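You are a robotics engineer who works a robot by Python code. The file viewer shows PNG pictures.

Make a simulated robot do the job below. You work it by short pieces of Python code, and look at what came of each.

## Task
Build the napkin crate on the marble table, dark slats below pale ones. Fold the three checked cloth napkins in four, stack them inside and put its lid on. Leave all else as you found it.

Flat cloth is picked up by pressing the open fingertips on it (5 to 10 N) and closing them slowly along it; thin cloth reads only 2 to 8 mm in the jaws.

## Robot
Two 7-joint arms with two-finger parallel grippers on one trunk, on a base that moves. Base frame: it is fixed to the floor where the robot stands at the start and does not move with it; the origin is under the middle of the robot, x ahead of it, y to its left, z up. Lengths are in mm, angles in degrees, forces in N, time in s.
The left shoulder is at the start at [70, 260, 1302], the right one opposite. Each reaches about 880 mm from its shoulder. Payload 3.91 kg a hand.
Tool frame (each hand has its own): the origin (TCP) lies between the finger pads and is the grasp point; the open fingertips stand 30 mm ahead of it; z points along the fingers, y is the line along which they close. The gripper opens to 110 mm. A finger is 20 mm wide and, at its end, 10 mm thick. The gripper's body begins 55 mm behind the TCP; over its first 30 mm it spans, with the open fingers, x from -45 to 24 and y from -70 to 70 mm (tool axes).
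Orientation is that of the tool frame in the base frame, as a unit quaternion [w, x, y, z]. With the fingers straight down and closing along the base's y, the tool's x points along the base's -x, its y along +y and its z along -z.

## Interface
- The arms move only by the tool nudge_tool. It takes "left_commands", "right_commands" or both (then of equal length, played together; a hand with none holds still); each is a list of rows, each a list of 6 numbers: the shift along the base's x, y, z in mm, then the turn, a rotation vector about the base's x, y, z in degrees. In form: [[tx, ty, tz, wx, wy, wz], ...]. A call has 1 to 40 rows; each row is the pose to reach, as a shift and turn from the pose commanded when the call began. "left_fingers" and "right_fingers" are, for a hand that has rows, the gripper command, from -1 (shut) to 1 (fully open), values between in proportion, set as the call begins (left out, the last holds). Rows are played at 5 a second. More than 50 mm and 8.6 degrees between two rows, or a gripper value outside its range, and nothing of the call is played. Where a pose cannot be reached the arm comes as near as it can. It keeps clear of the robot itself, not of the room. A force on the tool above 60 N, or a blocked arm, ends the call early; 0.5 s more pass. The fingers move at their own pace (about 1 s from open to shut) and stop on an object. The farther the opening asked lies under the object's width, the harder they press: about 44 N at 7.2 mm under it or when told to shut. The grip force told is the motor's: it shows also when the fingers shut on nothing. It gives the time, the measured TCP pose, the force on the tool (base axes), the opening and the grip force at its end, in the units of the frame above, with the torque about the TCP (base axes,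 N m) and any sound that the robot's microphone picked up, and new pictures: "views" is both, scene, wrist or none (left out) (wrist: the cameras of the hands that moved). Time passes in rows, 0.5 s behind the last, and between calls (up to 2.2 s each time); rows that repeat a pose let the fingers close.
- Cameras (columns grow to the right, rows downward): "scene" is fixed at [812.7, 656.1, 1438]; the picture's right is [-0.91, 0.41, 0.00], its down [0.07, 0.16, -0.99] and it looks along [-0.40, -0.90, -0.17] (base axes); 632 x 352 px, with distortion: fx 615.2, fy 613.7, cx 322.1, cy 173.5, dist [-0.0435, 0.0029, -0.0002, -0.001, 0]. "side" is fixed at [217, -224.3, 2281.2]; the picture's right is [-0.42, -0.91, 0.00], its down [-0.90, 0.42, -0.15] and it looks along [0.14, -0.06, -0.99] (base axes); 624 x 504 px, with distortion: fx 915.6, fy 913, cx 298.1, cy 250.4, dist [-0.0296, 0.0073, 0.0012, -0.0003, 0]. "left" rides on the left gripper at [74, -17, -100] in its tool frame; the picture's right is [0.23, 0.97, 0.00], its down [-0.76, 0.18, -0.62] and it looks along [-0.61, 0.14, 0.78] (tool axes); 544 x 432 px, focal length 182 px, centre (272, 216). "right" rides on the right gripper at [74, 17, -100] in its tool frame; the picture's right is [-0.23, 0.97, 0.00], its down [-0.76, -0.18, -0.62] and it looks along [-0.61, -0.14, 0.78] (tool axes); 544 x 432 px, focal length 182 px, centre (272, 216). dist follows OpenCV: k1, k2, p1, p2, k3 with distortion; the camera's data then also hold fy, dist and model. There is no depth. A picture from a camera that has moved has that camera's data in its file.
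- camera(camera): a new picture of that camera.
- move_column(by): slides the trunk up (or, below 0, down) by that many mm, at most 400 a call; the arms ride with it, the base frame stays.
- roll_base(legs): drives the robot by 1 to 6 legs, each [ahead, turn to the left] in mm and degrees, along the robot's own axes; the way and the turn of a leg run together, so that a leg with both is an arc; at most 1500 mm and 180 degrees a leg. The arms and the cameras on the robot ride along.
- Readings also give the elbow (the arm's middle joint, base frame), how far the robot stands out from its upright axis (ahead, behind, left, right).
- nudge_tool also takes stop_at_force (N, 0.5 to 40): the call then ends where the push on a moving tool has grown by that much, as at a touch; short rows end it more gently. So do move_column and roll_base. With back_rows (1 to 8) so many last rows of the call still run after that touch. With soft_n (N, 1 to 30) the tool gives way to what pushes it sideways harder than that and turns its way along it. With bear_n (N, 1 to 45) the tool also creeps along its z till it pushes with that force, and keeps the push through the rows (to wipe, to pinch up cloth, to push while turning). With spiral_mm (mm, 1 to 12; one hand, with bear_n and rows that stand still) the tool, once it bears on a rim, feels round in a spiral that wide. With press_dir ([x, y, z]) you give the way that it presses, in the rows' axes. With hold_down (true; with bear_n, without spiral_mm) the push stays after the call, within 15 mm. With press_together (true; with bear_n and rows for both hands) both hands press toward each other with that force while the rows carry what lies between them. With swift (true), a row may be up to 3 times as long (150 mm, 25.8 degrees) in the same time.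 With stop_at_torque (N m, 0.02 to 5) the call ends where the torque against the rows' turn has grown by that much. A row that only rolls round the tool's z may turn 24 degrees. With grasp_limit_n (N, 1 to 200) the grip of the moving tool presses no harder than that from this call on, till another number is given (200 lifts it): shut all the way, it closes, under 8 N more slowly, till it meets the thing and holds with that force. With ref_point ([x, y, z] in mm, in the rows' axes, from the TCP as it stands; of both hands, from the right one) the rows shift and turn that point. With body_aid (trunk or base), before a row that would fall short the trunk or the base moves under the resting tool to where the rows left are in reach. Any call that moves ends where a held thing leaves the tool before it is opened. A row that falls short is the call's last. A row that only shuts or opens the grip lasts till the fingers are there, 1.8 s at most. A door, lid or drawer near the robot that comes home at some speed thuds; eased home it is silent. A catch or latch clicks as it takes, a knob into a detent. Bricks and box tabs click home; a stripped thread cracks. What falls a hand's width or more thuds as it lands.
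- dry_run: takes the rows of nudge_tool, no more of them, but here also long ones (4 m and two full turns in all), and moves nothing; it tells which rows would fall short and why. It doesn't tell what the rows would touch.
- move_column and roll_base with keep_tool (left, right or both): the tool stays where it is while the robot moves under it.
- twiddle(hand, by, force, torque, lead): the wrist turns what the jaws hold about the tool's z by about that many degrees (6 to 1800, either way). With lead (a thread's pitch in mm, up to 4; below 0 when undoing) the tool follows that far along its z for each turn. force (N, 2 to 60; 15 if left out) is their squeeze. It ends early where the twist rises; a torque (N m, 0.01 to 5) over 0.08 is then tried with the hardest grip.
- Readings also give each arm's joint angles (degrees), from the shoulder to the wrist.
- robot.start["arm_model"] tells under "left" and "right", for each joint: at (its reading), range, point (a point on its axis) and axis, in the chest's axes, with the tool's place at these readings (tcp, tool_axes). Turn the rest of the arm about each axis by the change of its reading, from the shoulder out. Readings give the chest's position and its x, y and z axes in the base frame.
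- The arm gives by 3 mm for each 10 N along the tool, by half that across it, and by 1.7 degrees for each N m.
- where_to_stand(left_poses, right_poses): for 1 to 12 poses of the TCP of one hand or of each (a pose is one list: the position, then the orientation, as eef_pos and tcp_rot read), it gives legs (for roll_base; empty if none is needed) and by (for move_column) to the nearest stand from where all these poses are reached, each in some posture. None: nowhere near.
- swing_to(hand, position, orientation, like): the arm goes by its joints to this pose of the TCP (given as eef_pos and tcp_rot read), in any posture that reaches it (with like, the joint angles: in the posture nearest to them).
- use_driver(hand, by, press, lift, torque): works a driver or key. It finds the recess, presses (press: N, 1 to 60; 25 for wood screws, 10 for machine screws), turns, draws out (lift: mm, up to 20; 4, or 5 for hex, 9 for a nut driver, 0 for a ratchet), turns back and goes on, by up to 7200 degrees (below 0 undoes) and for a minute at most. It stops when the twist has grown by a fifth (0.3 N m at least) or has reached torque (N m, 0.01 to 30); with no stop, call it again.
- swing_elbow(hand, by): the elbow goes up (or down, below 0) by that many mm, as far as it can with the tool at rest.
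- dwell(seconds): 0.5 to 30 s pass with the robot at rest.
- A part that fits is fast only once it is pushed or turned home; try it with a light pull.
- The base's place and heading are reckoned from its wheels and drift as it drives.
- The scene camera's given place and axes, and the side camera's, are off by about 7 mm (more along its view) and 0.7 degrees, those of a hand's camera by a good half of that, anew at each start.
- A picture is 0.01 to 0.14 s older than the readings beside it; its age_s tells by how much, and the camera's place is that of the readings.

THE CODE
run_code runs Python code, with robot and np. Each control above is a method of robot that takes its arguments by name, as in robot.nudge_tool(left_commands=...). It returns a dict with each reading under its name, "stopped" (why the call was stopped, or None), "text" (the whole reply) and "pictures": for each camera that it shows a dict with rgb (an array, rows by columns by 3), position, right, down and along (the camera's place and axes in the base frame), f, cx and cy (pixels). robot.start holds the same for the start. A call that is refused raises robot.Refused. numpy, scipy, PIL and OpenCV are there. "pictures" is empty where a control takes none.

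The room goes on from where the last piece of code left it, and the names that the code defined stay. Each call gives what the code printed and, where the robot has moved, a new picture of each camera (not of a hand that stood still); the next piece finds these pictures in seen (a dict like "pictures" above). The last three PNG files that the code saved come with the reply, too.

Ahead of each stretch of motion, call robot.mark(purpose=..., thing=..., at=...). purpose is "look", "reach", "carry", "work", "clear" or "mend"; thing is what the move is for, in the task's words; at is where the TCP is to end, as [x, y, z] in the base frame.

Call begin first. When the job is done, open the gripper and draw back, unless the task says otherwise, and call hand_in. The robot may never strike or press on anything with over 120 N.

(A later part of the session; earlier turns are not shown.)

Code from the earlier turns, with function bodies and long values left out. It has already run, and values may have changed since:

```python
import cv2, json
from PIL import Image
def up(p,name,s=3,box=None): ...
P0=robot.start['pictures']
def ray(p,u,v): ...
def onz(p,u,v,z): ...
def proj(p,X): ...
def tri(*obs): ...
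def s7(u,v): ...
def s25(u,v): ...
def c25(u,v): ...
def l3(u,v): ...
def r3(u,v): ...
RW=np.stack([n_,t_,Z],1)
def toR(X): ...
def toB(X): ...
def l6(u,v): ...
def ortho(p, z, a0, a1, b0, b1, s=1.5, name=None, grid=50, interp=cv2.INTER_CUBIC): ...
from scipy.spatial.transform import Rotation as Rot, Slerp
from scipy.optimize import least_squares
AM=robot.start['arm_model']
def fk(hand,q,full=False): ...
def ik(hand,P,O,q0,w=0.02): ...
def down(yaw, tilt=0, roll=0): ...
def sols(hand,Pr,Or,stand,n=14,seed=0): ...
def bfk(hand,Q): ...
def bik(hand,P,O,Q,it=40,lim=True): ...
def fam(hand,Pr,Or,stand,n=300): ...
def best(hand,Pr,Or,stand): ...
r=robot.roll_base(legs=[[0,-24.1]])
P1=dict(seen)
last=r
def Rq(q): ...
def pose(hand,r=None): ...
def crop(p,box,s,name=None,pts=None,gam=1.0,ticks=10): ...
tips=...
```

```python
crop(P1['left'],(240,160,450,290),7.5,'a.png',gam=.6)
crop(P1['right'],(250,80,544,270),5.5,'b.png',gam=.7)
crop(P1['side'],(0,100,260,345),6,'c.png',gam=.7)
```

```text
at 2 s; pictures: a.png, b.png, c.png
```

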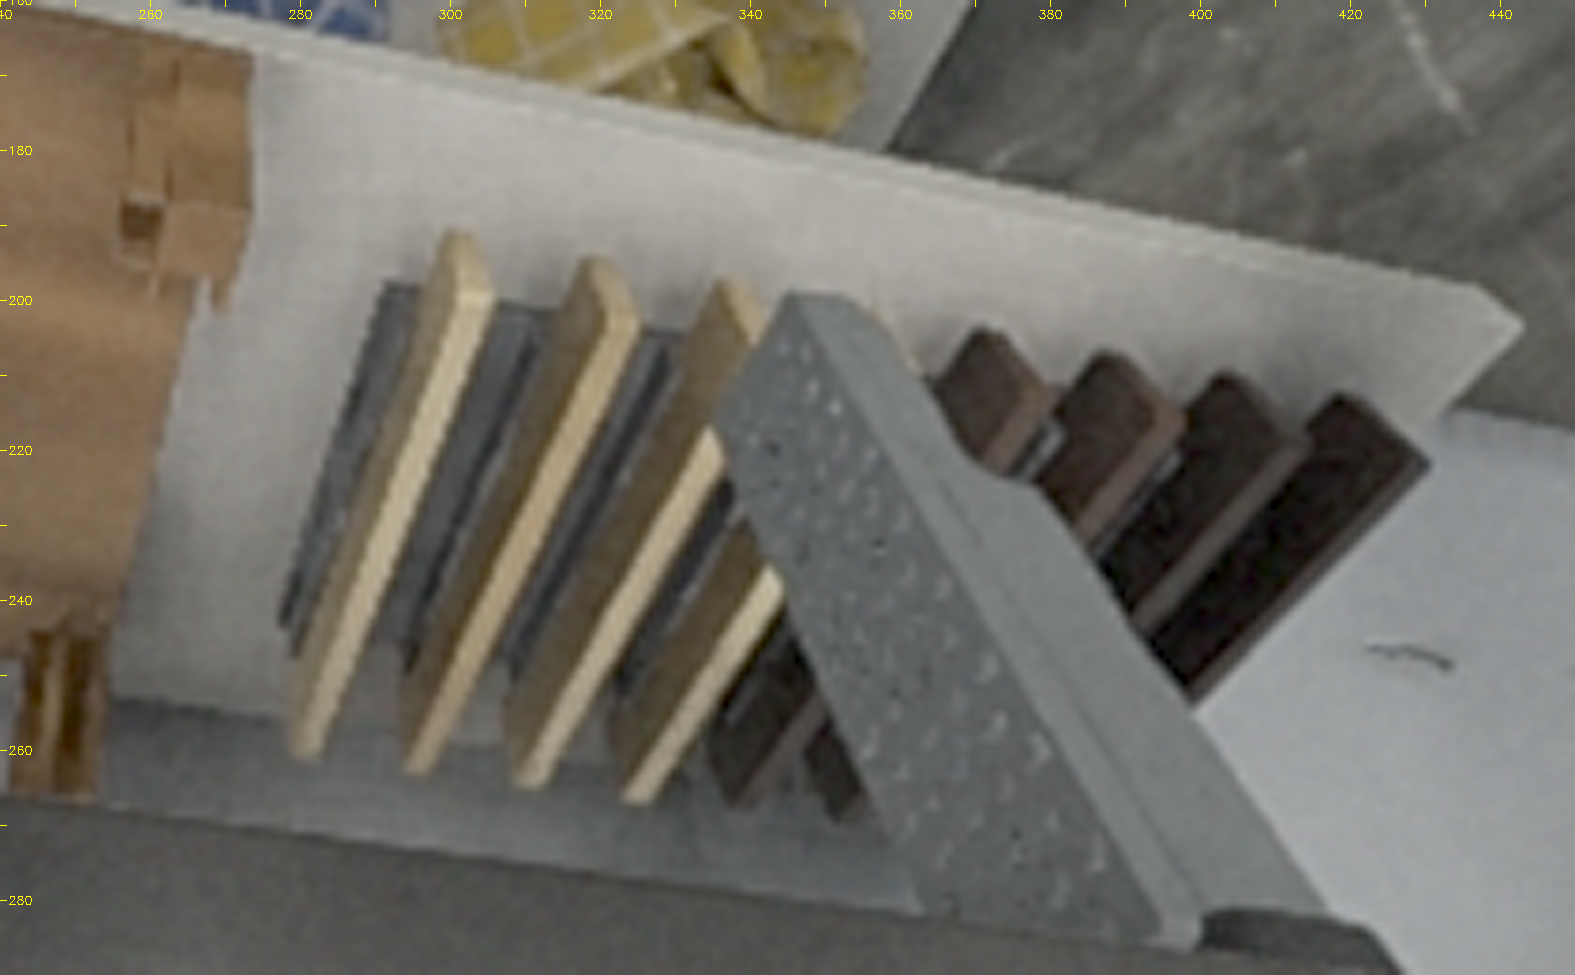

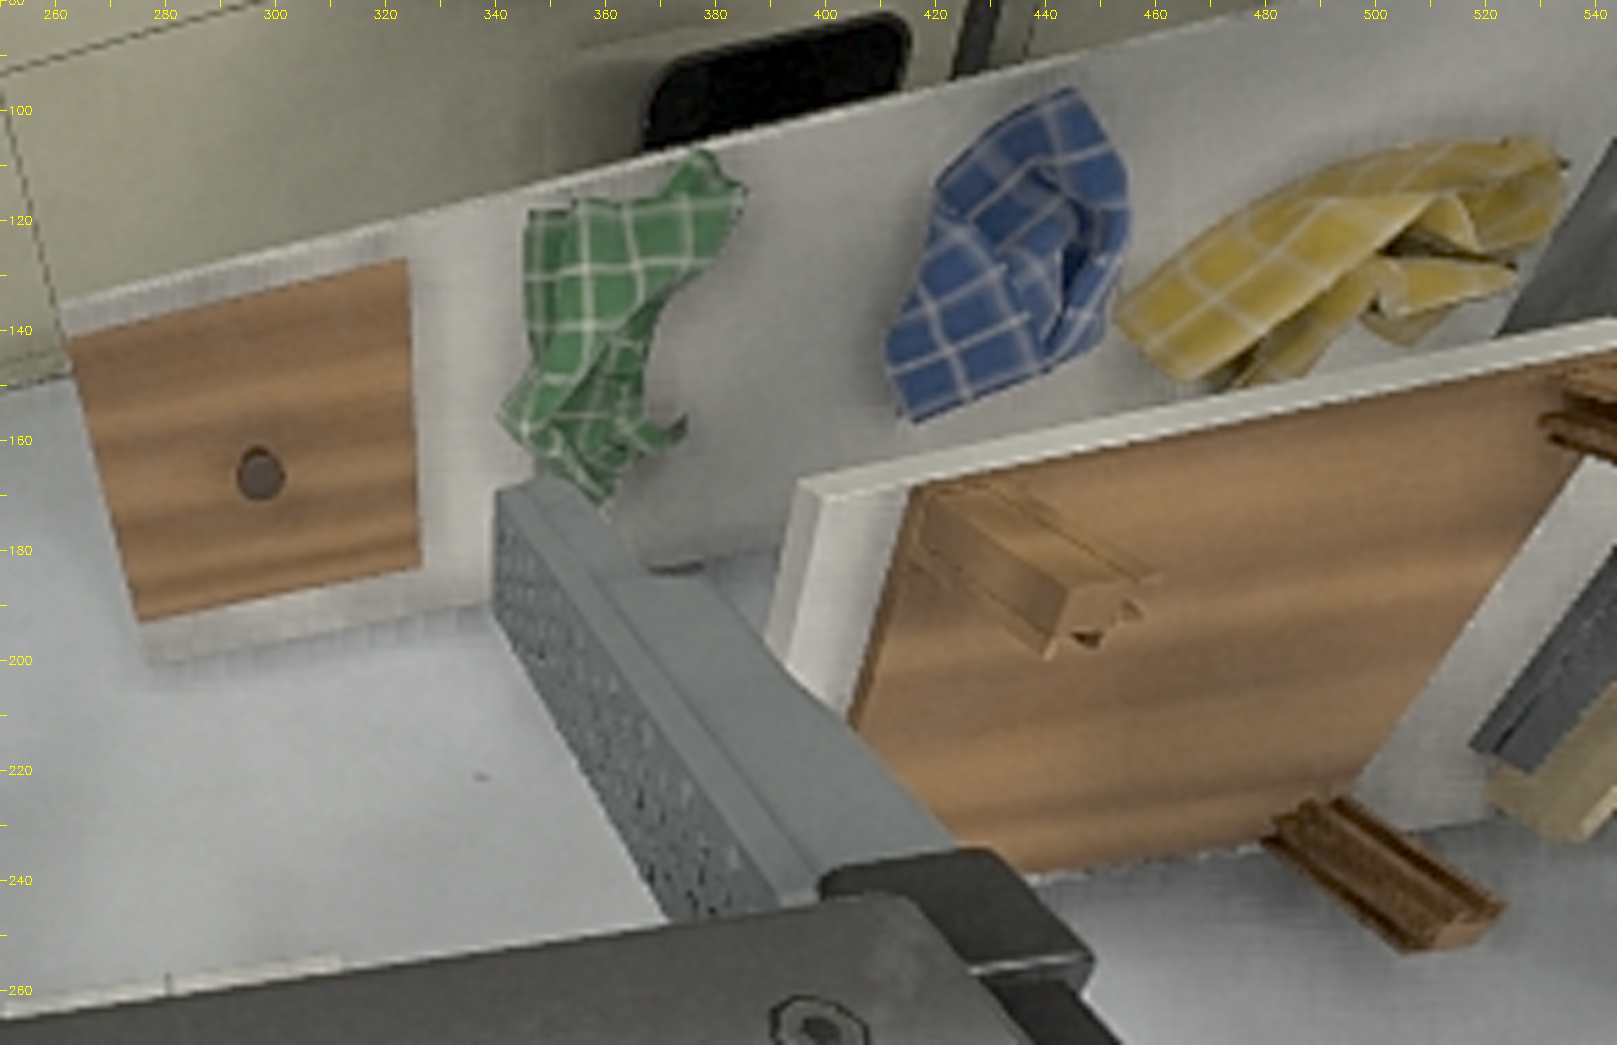

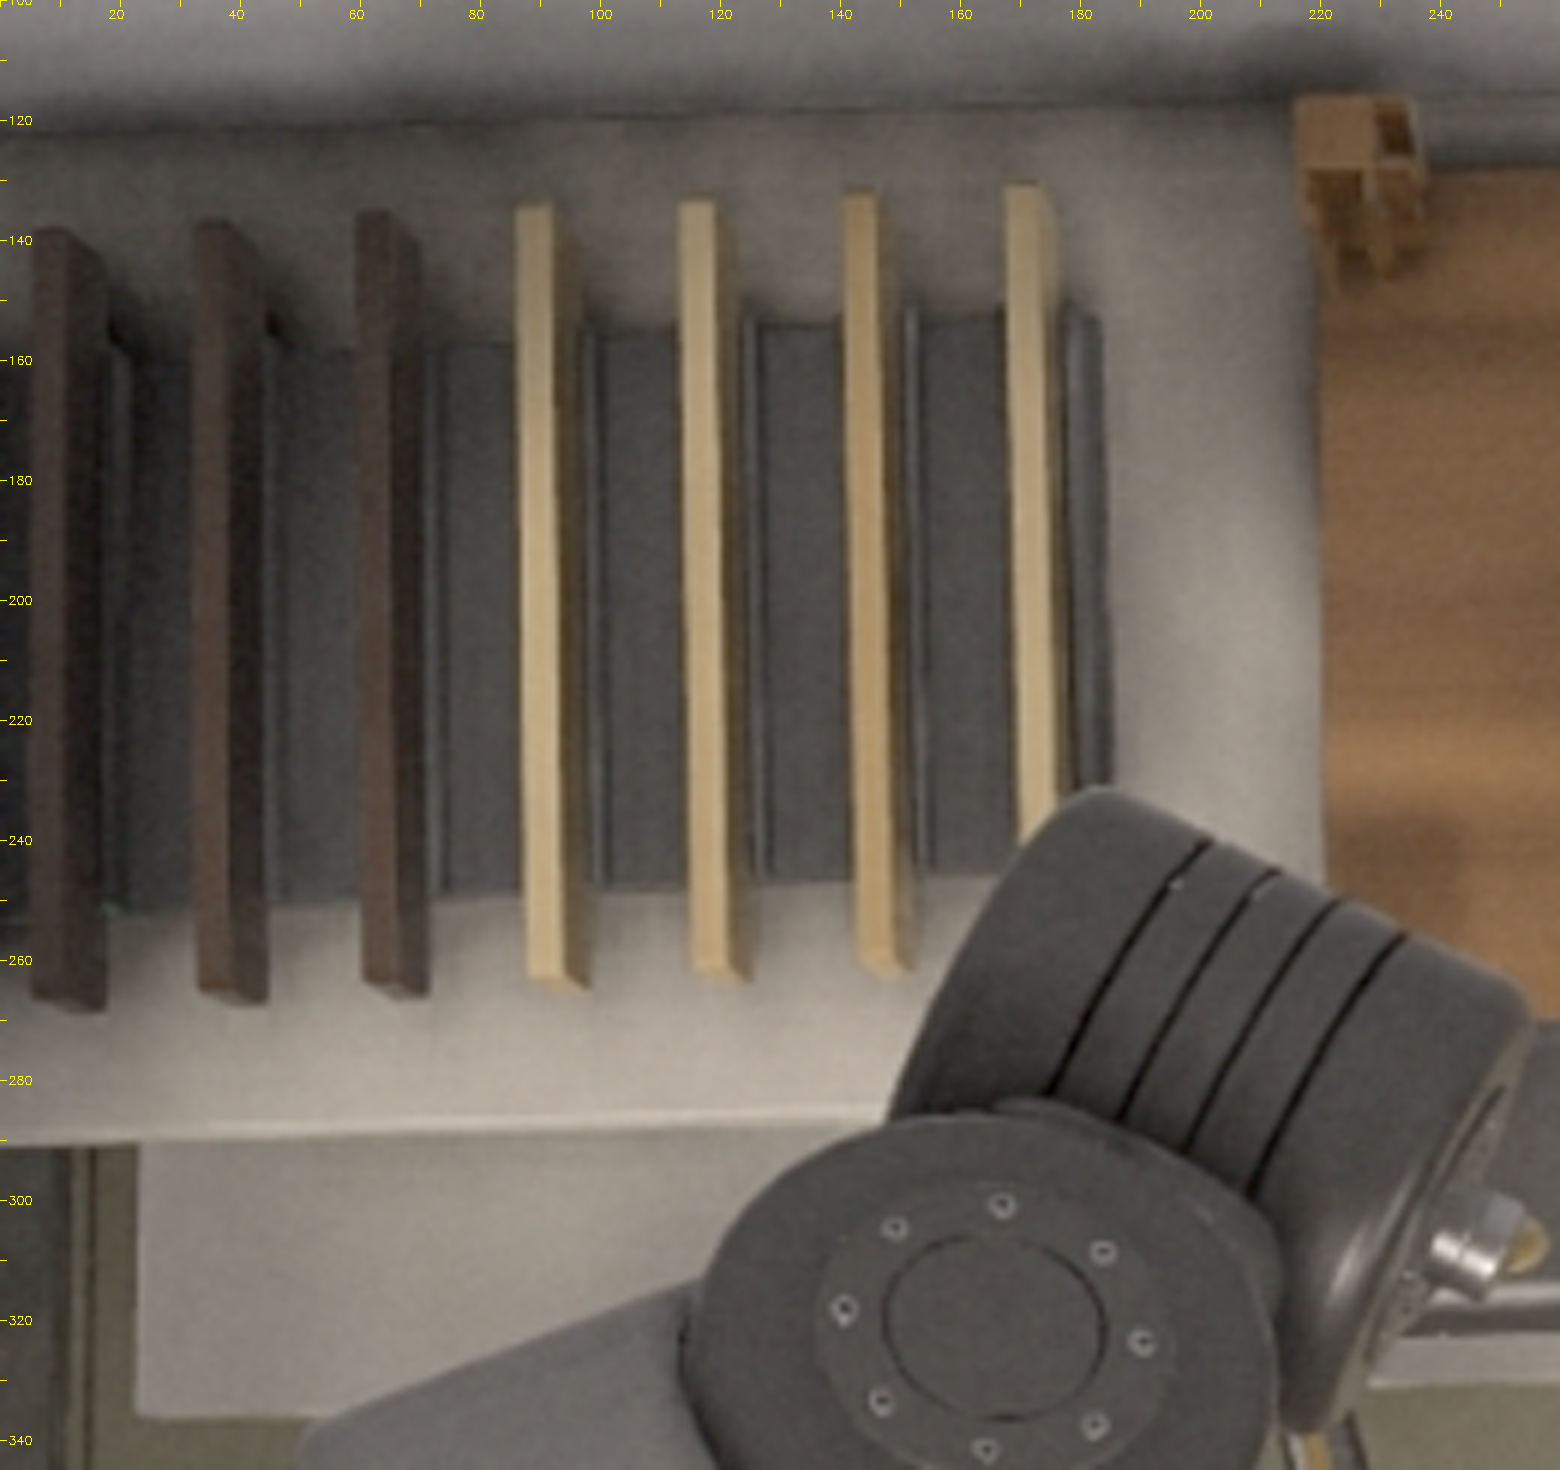

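```python
crop(P1['scene'],(180,170,380,352),7.5,'a.png',gam=.6)
crop(P1['side'],(340,100,570,340),6,'b.png',gam=.7)
crop(P1['left'],(60,20,544,330),3.4,'c.png',gam=.7)
```

```text
at 2 s; pictures: a.png, b.png, c.png
```

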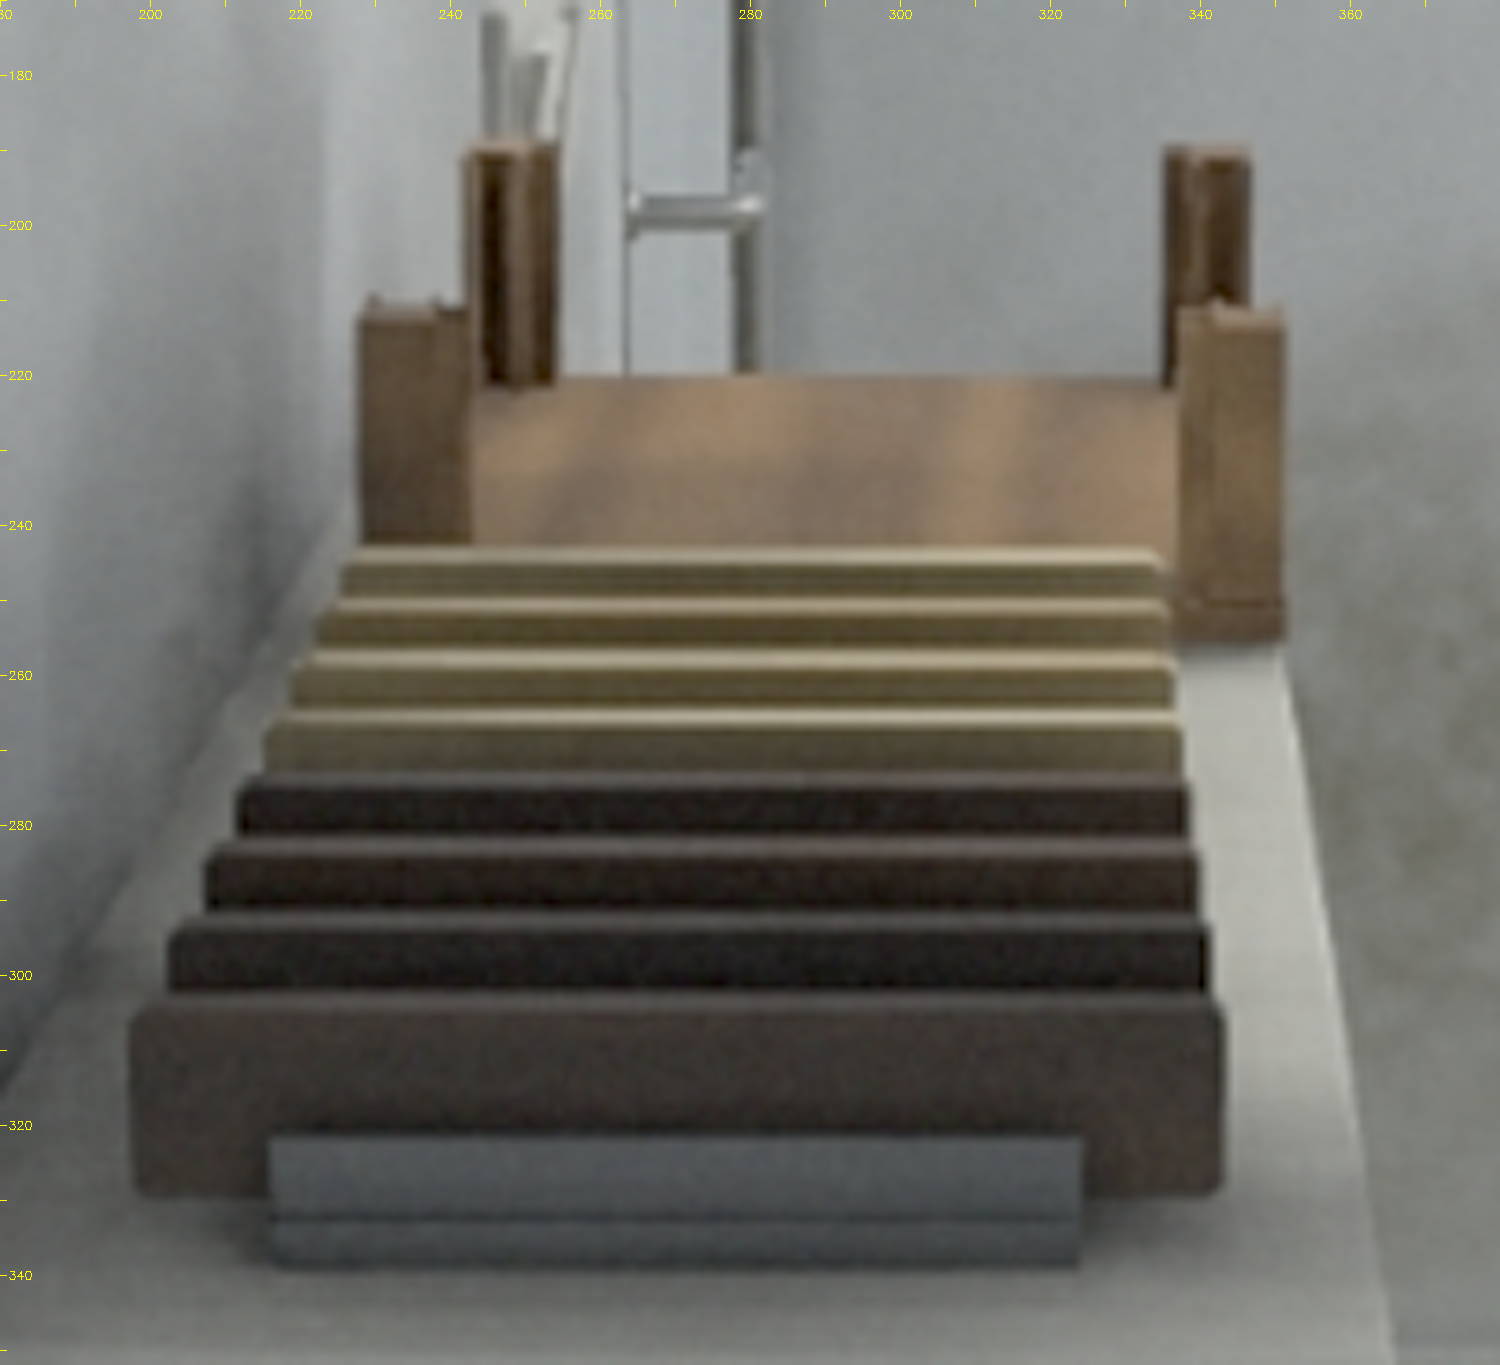

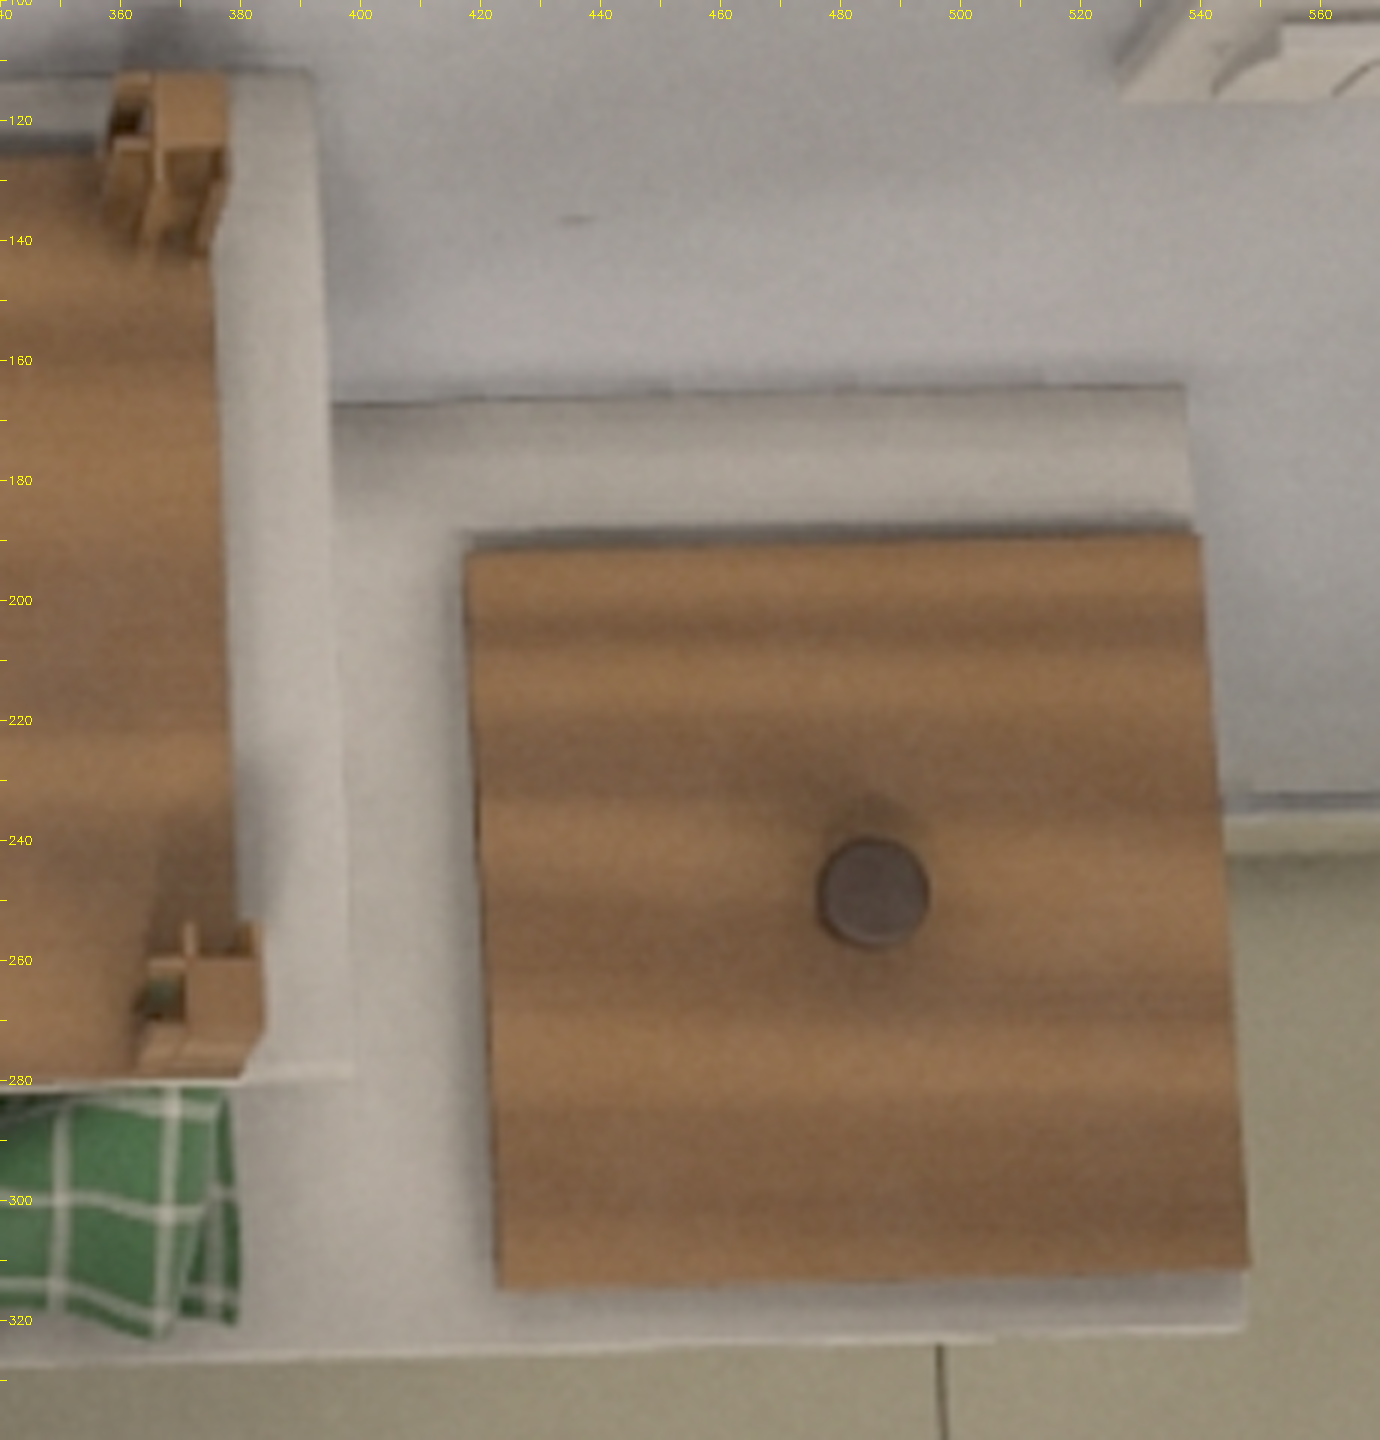

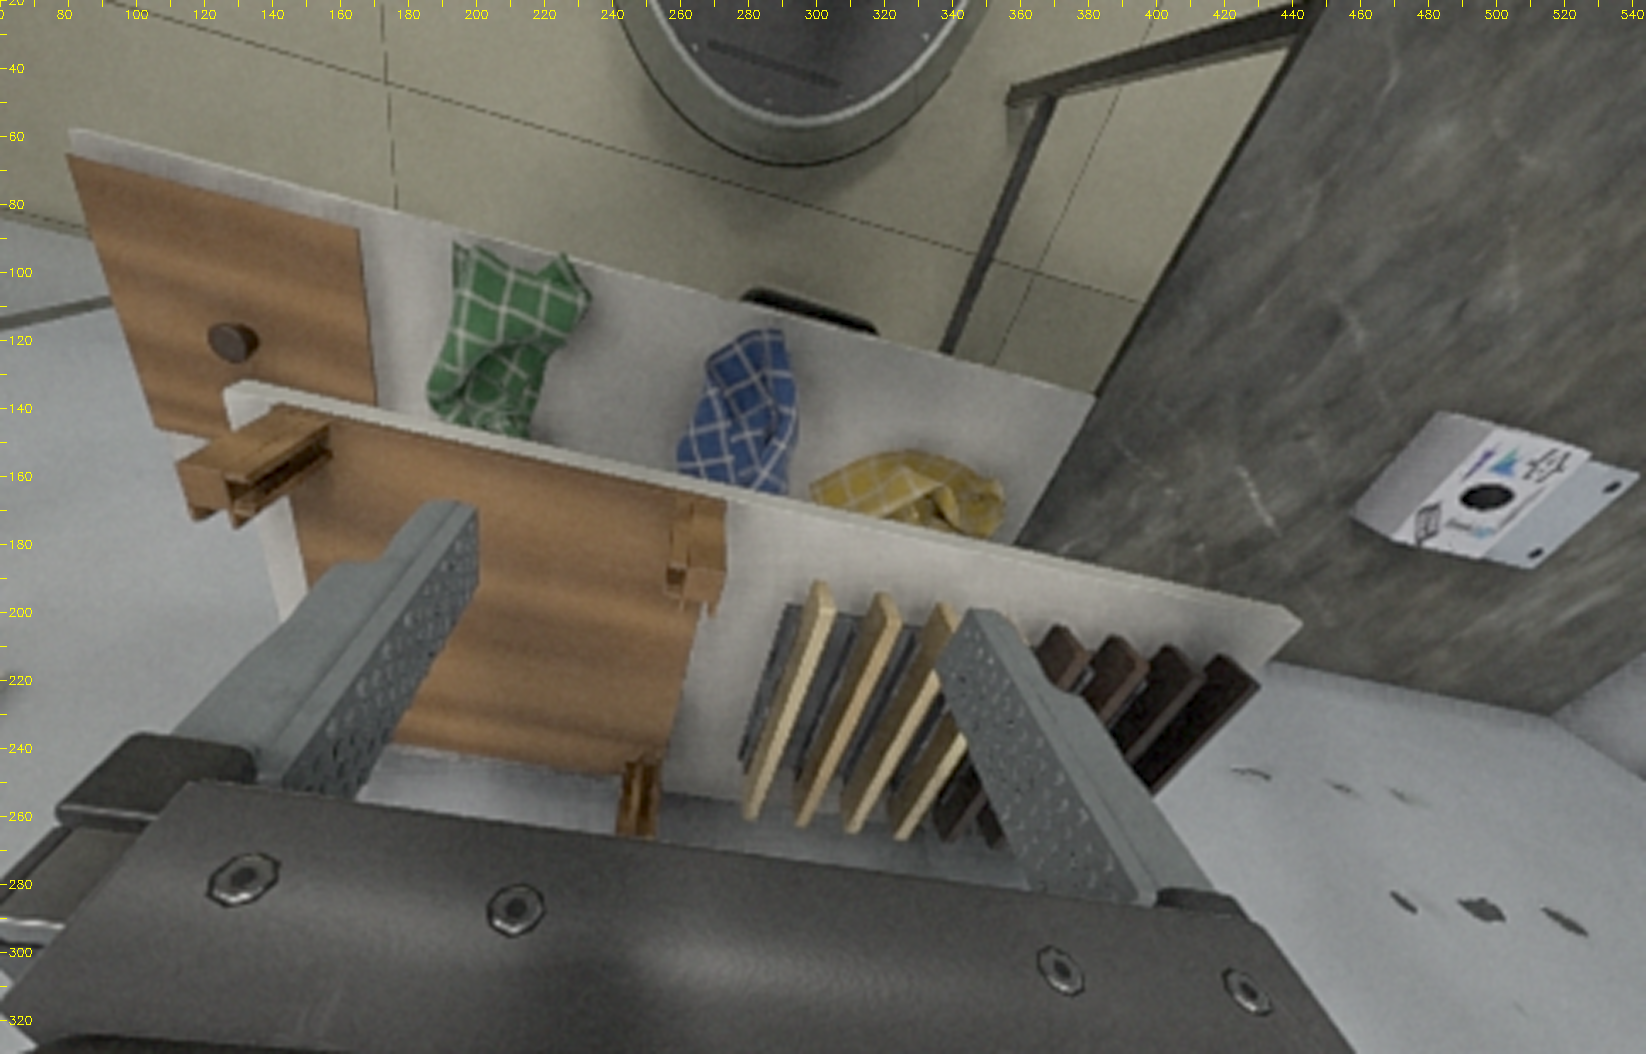

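```python
# --- everything from here in the wall-aligned room frame (a,b,z)
CAL={k:np.zeros(6) for k in('left','right','side','scene')}
def camR(p,name,cal=None,dbase=None):
    c=(cal or CAL)[name]
    M=np.stack([p['right'],p['down'],p['along']],1);u,_,vt=np.linalg.svd(M);M=RW.T@(u@vt)
    pos=toR(p['position'])+M@c[:3];M=M@Rot.from_rotvec(np.radians(c[3:])).as_matrix()
    if dbase is not None:
        Rz=Rot.from_euler('z',dbase[2],degrees=True).as_matrix();pos=Rz@pos+[dbase[0],dbase[1],0];M=Rz@M
    q=dict(p);q.update(position=pos,right=M[:,0],down=M[:,1],along=M[:,2],name=name);return q
def pj(p,X):
    X=np.atleast_2d(X)-p['position'];x=X@p['right']/(X@p['along']);y=X@p['down']/(X@p['along'])
    if p.get('dist') is not None:
        k1,k2,p1,p2,k3=p['dist'];r2=x*x+y*y;k=1+k1*r2+k2*r2*r2+k3*r2**3
        x,y=x*k+2*p1*x*y+p2*(r2+2*x*x),y*k+p1*(r2+2*y*y)+2*p2*x*y
    return np.stack([p['f']*x+p['cx'],p.get('fy',p['f'])*y+p['cy']],1)
def poseR(hand,r=None):
    p,o=pose(hand,r);return toR(p),RW.T@o
r1=last
PIC={'S':(P1['side'],'side',0),'C':(P1['scene'],'scene',0),'L1':(P1['left'],'left',0),'R1':(P1['right'],'right',0),'L0':(P0['left'],'left',1),'R0':(P0['right'],'right',1)}
OBS=[]
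def add(pic,s,o,d,w=1):
    for k,(u,v) in d.items(): OBS.append((pic,k,u/s+o[0],v/s+o[1],w))
add('S',6,(340,100),dict(FRt=(265,1030),BRt=(229,72),FRb=(240,1078),lFL=(498,1288),lFR=(1250,1268),lBR=(1201,534),lBL=(466,551),knob=(874,892),uFR=(353,1072),wFR=(1246,1328)))
add('S',6,(0,100),dict(BLt=(1294,97),b1=(1022,184),b2=(859,193),b3=(696,201),b4=(534,206),b5=(374,212),b6=(212,221),b7=(50,230),f2=(876,962),f3=(710,969),f4=(545,976),f5=(378,984),f6=(214,990),f7=(50,997),wFL=(137,1416)))
add('C',7.5,(180,170),dict(FLt=(1286,324),BLt=(358,322),FRt=(1251,147),BRt=(464,146),FLb=(1286,604),FL0=(1284,643),b1=(357,553),f1=(1153,553),b8=(147,1000),f8=(1211,1000),b4=(280,716),f4=(1170,716)))
add('L1',7,(100,110),dict(FLt=(1215,545),FRt=(82,328),knob=(190,78),uFR=(180,172)))
add('L1',7.5,(240,160),dict(f1=(477,293),f2=(624,318),f6=(1170,418),f7=(1294,442),f8=(1420,465),b1=(305,760),b2=(416,772),b3=(530,787),b4=(637,803),uFL=(1524,322)))
add('L1',3.4,(60,20),dict(lFR=(66,156),lFL=(358,229),lBR=(156,429),wFL=(1097,397),wFR=(69,130),hole=(1486,497),bx1=(1440,412),bx2=(1352,515),sc1=(1612,487),sc2=(1536,554)))
add('R1',5.5,(250,80),dict(FRt=(1070,590),lFR=(68,340),lFL=(407,259),lBL=(423,566),lBR=(140,622),knob=(260,477),uFR=(818,492),wFR=(60,302)))
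add('L0',3,(0,0),dict(FLt=(372,357),BLt=(302,686),uFL=(980,660),wFL=(944,461),b4=(617,750),b3=(568,731)),.7)
add('L0',6,(270,30),dict(hole=(730,1113),bx1=(716,978),bx2=(576,1085),sc1=(873,1164),sc2=(773,1226)))
add('R0',3,(0,0),dict(FRt=(1016,367),FLt=(1432,461),BRt=(890,712),lFR=(577,170),lFL=(806,226),lBL=(776,446),lBR=(590,412),knob=(684,331),wFL=(1422,355),wFR=(577,148),f1=(1420,510),f4=(1580,540)),.7)
# tool-fixed features: (name, u, v) ; edges as point-on-line
FING={'left':dict(tip=[(1,-1,200.6,169.0),(-1,-1,201,191),(1,1,345,199.4),(-1,1,334.4,218)],edge=[(1,-1,143,250.4),(-1,-1,165.4,255),(1,1,396,285.6),(-1,1,363.2,281.4)],scr=[(-2,131.6,278.5),(-1,211.6,287.5),(1,372,305.5),(2,426.7,311.7)]),
 'right':dict(tip=[(1,-1,199.4,197.6),(-1,-1,209.8,215.6),(1,1,340,169),(-1,1,340,191.5)],edge=[(1,-1,154.6,277.6),(-1,-1,184.8,273.6),(1,1,391.6,245),(-1,1,371.6,247.8)],scr=[(-2,127,301.7),(-1,179.3,295),(1,327.2,276.6),(2,399,267.7)])}
FTIP=[('C',robot.start,'left',60,1080/2.5,449/2.5),('C',robot.start,'left',-60,960/2.5,414/2.5),('C',robot.start,'right',60,841/2.5,320/2.5),('C',robot.start,'right',-60,779/2.5,308/2.5)]
free=['knob','uFR','uFL','wFL','wFR','hole','bx1','bx2','sc1','sc2']
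def sq(c,yaw,h,z,names):
    Rz=Rot.from_euler('z',yaw,degrees=True).as_matrix()
    return {n:np.array([c[0],c[1],z])+Rz@[sx*h,sy*h,0] for n,(sx,sy) in zip(names,[(-1,1),(-1,-1),(1,1),(1,-1)])}
X0=dict(left=np.zeros(6),right=np.zeros(6),side=np.zeros(6),scene=np.zeros(6),db=np.zeros(3),crate=np.array([527,-120,0,99,1208,1145,1137.]),lid=np.array([515,-418,0,100,830.]),rack=np.array([533,35,0,33.5,81,1172.]),fing=np.array([10,55,30.]),scr=np.array([24,25,55,-62.]))
for k in free:
    X0[k]=tri(*[(camR(PIC[p][0],PIC[p][1]),u,v) for p,kk,u,v,w in OBS if kk==k])[0]
def pack(d): return np.concatenate([np.ravel(v) for v in d.values()])
def unpack(x,d):
    o={};i=0
    for k,v in d.items(): o[k]=x[i:i+np.size(v)];i+=np.size(v)
    return o
def model(d):
    c=d['crate'];M={}
    M.update(sq(c,c[2],c[3],c[4],['FLt','FRt','BLt','BRt']));M.update(sq(c,c[2],c[3],c[5],['FLb','FRb','BLb','BRb']));M.update(sq(c,c[2],c[3],c[6],['FL0','FR0','BL0','BR0']))
    l=d['lid'];M.update(sq(l,l[2],l[3],l[4],['lFL','lFR','lBL','lBR']))
    k=d['rack'];Rz=Rot.from_euler('z',k[2],degrees=True).as_matrix()
    for i in range(8):
        for n,s in(('f',-1),('b',1)): M[n+str(i+1)]=np.array([k[0],k[1],k[5]])+Rz@[s*k[4],i*k[3],0]
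    for k in free: M[k]=d[k]
    return M
def fingres(d):
    res=[];fx,fy,fz=d['fing']
    for h in('left','right'):
        p,o=poseR(h,r1);c=camR(P1[h],h,d)
        for sx,sy,u,v in FING[h]['tip']: res+=list(pj(c,p+o@[sx*fx,sy*fy,fz])[0]-[u,v])
        for sx,sy,u,v in FING[h]['edge']:
            A,B=pj(c,np.array([p+o@[sx*fx,sy*fy,z] for z in(20,-40)]));e=(B-A)/np.linalg.norm(B-A);res.append(e[0]*(v-A[1])-e[1]*(u-A[0]))
        for k,u,v in FING[h]['scr']: res+=list(pj(c,p+o@[d['scr'][0],np.sign(k)*d['scr'][abs(k)],d['scr'][3]])[0]-[u,v])
    res+=list((d['fing']-[10,55,30])/[.5,.4,1.5])+[(d['scr'][0]-24.5)/1.5]
    for h in('left','right'): res+=list(d[h]/[3,3,3,.35,.35,.35])
    return res
def resid(x):
    d=unpack(x,X0);M=model(d);cams={k:camR(p,n,d,d['db'] if o else None) for k,(p,n,o) in PIC.items()};res=[]
    for p,k,u,v,w in OBS: res+=list(w*(pj(cams[p],M[k])[0]-[u,v])/.6)
    res+=fingres(d)
    Rz=Rot.from_euler('z',d['db'][2],degrees=True).as_matrix()
    for p,rr,h,y,u,v in FTIP:
        P,O=poseR(h,rr);res+=list(pj(cams[p],Rz@(P+O@[0,y,d['fing'][2]])+[d['db'][0],d['db'][1],0])[0]-[u,v])
    for h in('side','scene'): res+=list(d[h]/[5,5,10,.6,.6,.6])
    res+=list(d['db']/[2,2,.3])
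    return np.array(res)
sol=least_squares(resid,pack(X0),loss='soft_l1');D=unpack(sol.x,X0)
for k,v in D.items(): print(k,v)
M=model(D);cams={k:camR(p,n,D,D['db'] if o else None) for k,(p,n,o) in PIC.items()}
print([(p,k,(pj(cams[p],M[k])[0]-[u,v]).round(1).tolist()) for p,k,u,v,w in OBS if np.linalg.norm(pj(cams[p],M[k])[0]-[u,v])>1])
print(np.array(fingres(D)).round(1))
```

```text
left [-2.14 -4.34  5.41 -0.06  0.06  0.43]
right [ 1.66 -1.28 -0.06  0.02  0.2  -0.18]
side [-3.18 -9.32  4.24 -0.11 -0.01  0.15]
scene [ 1.02  3.62 -4.45 -0.13 -0.28 -0.34]
db [-0.34 -0.01 -0.01]
crate [ 530.27 -118.17    0.5    98.6  1202.95 1141.61 1133.01]
lid [ 509.24 -410.79    0.37   99.13  834.39]
rack [ 539.76   39.1     1.49   33.8    81.   1169.54]
fing [ 9.62 55.54 27.01]
scr [ 23.43  25.15  45.84 -66.44]
knob [ 508.96 -411.31  859.57]
uFR [ 433.08 -243.63 1129.  ]
uFL [ 428.04  312.38 1132.64]
wFL [388.87 323.59 822.25]
wFR [ 395.73 -511.8   822.46]
hole [382.35 768.98 821.7 ]
bx1 [328.31 727.44 751.46]
bx2 [438.21 696.25 785.02]
sc1 [348.86 980.47 760.37]
sc2 [431.46 963.9  773.12]
[('S', 'FRb', [0.1, -1.2]), ('C', 'BRt', [1.3, -0.6]), ('C', 'f4', [1.2, -0.2]), ('R1', 'wFR', [-0.0, 1.1]), ('L0', 'BLt', [0.1, 1.4]), ('L0', 'b4', [-1.2, 0.6]), ('L0', 'b3', [-1.1, 0.4]), ('R0', 'FRt', [0.4, 1.1]), ('R0', 'BRt', [-1.1, -0.1])]
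[ 0.   0.4 -0.   1.4  0.2 -1.   0.3 -1.1  0.2 -0.1  0.2 -0.1 -0.   0.2 -0.1  0.1 -0.1 -0.1  0.2 -0.2  0.6 -0.   0.3 -0.  -0.4 -0.  -0.5 -0.3  0.   0.5  0.5
 -0.2  0.2  0.1 -0.3  0.2 -0.3 -0.1 -0.  -0.3 -0.8  1.3 -2.  -0.7 -0.7 -1.4  1.8 -0.2  0.2  1.2  0.6 -0.4 -0.   0.1  0.6 -0.5]
at 2 s; pictures: none, as the robot has not moved
```

```python
for k in CAL: CAL[k]=D[k].copy()
from scipy.ndimage import uniform_filter1d
CMD={h:poseR(h) for h in('left','right')}
LOG=[]
def sync(h=None):
    for k in ([h] if h else ['left','right']): CMD[k]=poseR(k)
def dense(start,wps,step,rstep,blend):
    pts=[start]+[(np.array(p,float),o) for p,o in wps];P=[pts[0][0]];Q=[Rot.from_matrix(pts[0][1]).as_quat()];ds=.05
    for (p0,o0),(p1,o1) in zip(pts[:-1],pts[1:]):
        rv=Rot.from_matrix(o1@o0.T).as_rotvec();Ls=max(np.linalg.norm(p1-p0)/step,np.degrees(np.linalg.norm(rv))/rstep)
        n=max(1,int(np.ceil(Ls/ds)))
        for t in np.arange(1,n+1)/n:
            P.append(p0+t*(p1-p0));q=(Rot.from_rotvec(rv*t)*Rot.from_matrix(o0)).as_quat();Q.append(q if q@Q[-1]>0 else -q)
    A=np.c_[np.array(P),np.array(Q)];k=min(int(blend/step/ds),len(A)-1)
    if k>1 and len(wps)>1:
        E=np.r_[2*A[0]-A[k:0:-1],A,2*A[-1]-A[-2:-k-2:-1]];A=uniform_filter1d(E,2*(k//2)+1,axis=0)[k:-k]
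    return A,(len(A)-1)*ds
def sample(A,n,ease=True):
    v=np.ones(n)
    if ease and n>=4: v[0]=.55;v[-1]=.35;v[-2]=.7
    s=np.cumsum(v)/v.sum()*(len(A)-1)
    B=np.stack([np.interp(s,np.arange(len(A)),A[:,j]) for j in range(7)],1)
    return [(b[:3],Rot.from_quat(b[3:]).as_matrix()) for b in B]
def torows(h,ps):
    p0,o0=CMD[h]
    return [[float(x) for x in np.r_[toB(p-p0),toB(np.degrees(Rot.from_matrix(o@o0.T).as_rotvec()))]] for p,o in ps]
def plan(left=None,right=None,step=42,rstep=7.5,blend=60,hold=0,ease=True,n=None):
    Ds={h:dense(CMD[h],w,step,rstep,blend) for h,w in(('left',left),('right',right)) if w}
    if n is None:
        Lm=max(d[1] for d in Ds.values());n=max(1,int(np.ceil(Lm-1e-6)))
        if ease and n>=3: n=int(np.ceil(Lm+1.4))
    PS={h:sample(d[0],n,ease) for h,d in Ds.items()}
    return {h:ps+[ps[-1]]*hold for h,ps in PS.items()}
def dry(**k):
    PS=plan(**k);r=robot.dry_run(**{h+'_commands':torows(h,ps) for h,ps in PS.items()});print(len(list(PS.values())[0]),'rows:',r['text']);return r
def yawof(o):
    return np.degrees(np.arctan2(-o[0,1],o[1,1]))
def show(r,hs=('left','right')):
    if r.get('stopped'): print('STOPPED:',r['stopped'])
    known=('time_s','left_','right_','trunk travel','robot x','stands out','chest ')
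    for l in r['text'].split('\n'):
        if not l.startswith(known): print('  >',l)
    for h in hs:
        p,o=poseR(h,r)
        print(f"{h} t={r['time_s']} p={p.round(1)} yaw={yawof(o):.1f} zax={o[:,2].round(3)} F={toR(r[h+'_wrist_force']).round(1)} M={toR(r[h+'_moment'])} gap={r[h+'_finger_gap']} gf={r[h+'_finger_force']}\n    q={np.round(r[h+'_joint angles']).astype(int)} el={toR(r[h+'_elbow']).round()} err={(p-CMD[h][0]).round(1)}")
def play(PS,lg=None,rg=None,quiet=False,**kw):
    global last
    a={h+'_commands':torows(h,ps) for h,ps in PS.items()}
    if lg is not None: a['left_fingers']=float(np.clip(lg/55-1,-1,1))
    if rg is not None: a['right_fingers']=float(np.clip(rg/55-1,-1,1))
    r=robot.nudge_tool(**a,**kw);last=r;LOG.append(r)
    for h,ps in PS.items(): CMD[h]=ps[-1]
    if not quiet or r.get('stopped'): show(r,list(PS))
    if r.get('stopped') or 'bear_n' in kw or 'soft_n' in kw or any(np.linalg.norm(poseR(h)[0]-CMD[h][0])>8 for h in PS):
        for h in PS: sync(h)
    return r
def go(left=None,right=None,lg=None,rg=None,step=42,rstep=7.5,blend=60,hold=0,ease=True,n=None,**kw):
    return play(plan(left,right,step,rstep,blend,hold,ease,n),lg,rg,**kw)
def mark(purpose,thing,at): robot.mark(purpose=purpose,thing=thing,at=[float(x) for x in toB(at).round()])
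def snap(name):
    p=robot.camera(camera=name)['pictures'][name];return camR(p,name)
def ortho(p,z,a0,a1,b0,b1,s=1.5,name=None,grid=50,gam=.75,pts=None,alpha=.25):
    H=int((a1-a0)*s);W=int((b1-b0)*s)
    A,B=np.meshgrid(a1-(np.arange(H)+.5)/s,b1-(np.arange(W)+.5)/s,indexing='ij')
    X=np.stack([A.ravel(),B.ravel(),np.full(A.size,z)],1);uv=pj(p,X)-.5;uv[(X-p['position'])@p['along']<1]=-100
    im=cv2.remap(p['rgb'],uv[:,0].reshape(H,W).astype(np.float32),uv[:,1].reshape(H,W).astype(np.float32),cv2.INTER_CUBIC)
    im=((im/255.)**gam*255).astype(np.uint8)
    if grid:
        ov=im.copy()
        for a in range(int(np.ceil(a0/grid))*grid,int(a1)+1,grid):
            r=int(round((a1-a)*s));cv2.line(ov,(0,r),(W,r),(255,255,0),1)
            for I in(im,ov): cv2.putText(I,str(a),(2,r-2),0,.45,(255,255,0),1)
        for b in range(int(np.ceil(b0/grid))*grid,int(b1)+1,grid):
            c_=int(round((b1-b)*s));cv2.line(ov,(c_,0),(c_,H),(255,255,0),1)
            for I in(im,ov): cv2.putText(I,str(b),(c_+2,12),0,.45,(255,255,0),1)
        im=cv2.addWeighted(im,1-alpha,ov,alpha,0)
    if pts is not None:
        for q in pts: cv2.circle(im,(int((b1-q[1])*s),int((a1-q[0])*s)),3,(255,0,0),-1)
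    if name: Image.fromarray(im).save(name)
    return im
Sc=camR(P1['side'],'side')
print('wall',onz(Sc,100,119,1133),onz(Sc,390,111.5,1133),onz(Sc,500,164.8,822))
O0=down(0.5)
mark('reach','napkin crate base',[438.5,-31.5,1180])
go(left=[([438.5,-31.5,1255],O0)],lg=50,step=30)
```

```text
wall [ 649.21  137.31 1133.  ] [ 651.59 -238.66 1133.  ] [ 653.4  -449.48  822.  ]
  > left joints allow a turn about the tool's z of: [20.0, -340.0]
left t=3.6 p=[ 439.   -30.8 1255. ] yaw=0.4 zax=[-0. -0. -1.] F=[ 0.2  0.4 -0.2] M=[-0.05  0.01  0.01] gap=50.0 gf=0.1
    q=[ 146   -8 -125   98  -36   48 -157] el=[ 292.  181. 1598.] err=[0.5 0.7 0. ]
at 4 s; pictures: scene, left, side
```

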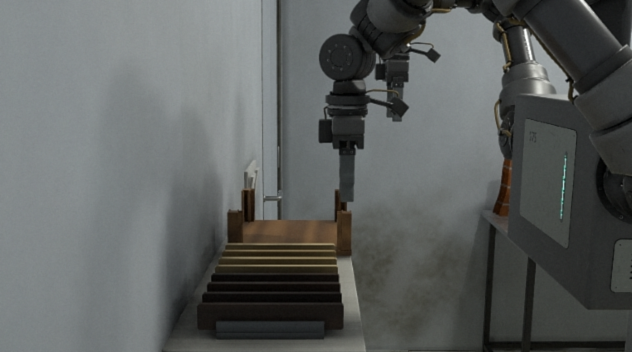

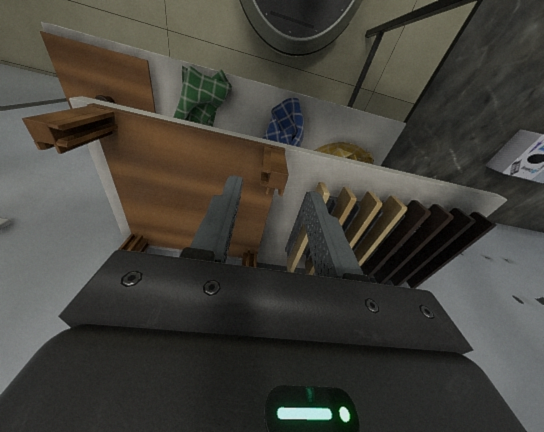

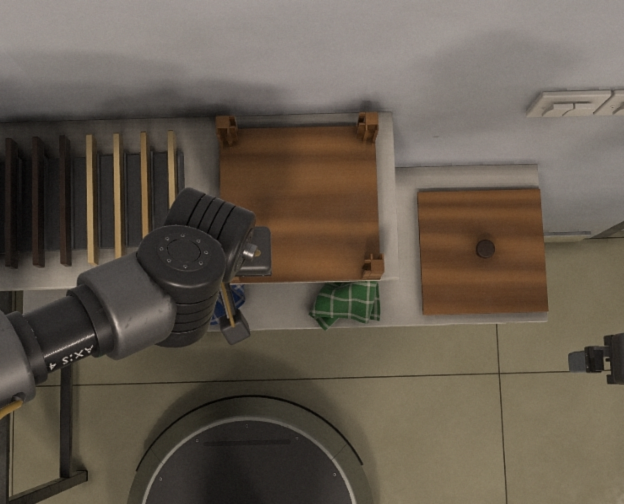

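```python
P2=dict(seen);r2=last;L2=camR(P2['left'],'left');C2=camR(P2['scene'],'scene')
a=ortho(L2,1203,410,470,-65,0,12,None,10)
b=ortho(L2,1203,410,470,-240,-175,12,None,10)
Image.fromarray(np.hstack([a,b])).save('a.png')
p,o=poseR('left')
crop(C2,(300,60,430,270),6,'b.png',pj(C2,np.array([p+o@[x,y,z] for x in(-10,10) for y in (35,) for z in (30,)]+[p+o@[x,70,z] for x in(-45,24) for z in (-55,-85)])),gam=.6)
ortho(L2,1169.5,420,640,0,300,5,'c.png',20,pts=[M[n+str(i)] for n in 'fb' for i in range(1,9)],gam=.6)
```

```text
at 4 s; pictures: a.png, b.png, c.png
```

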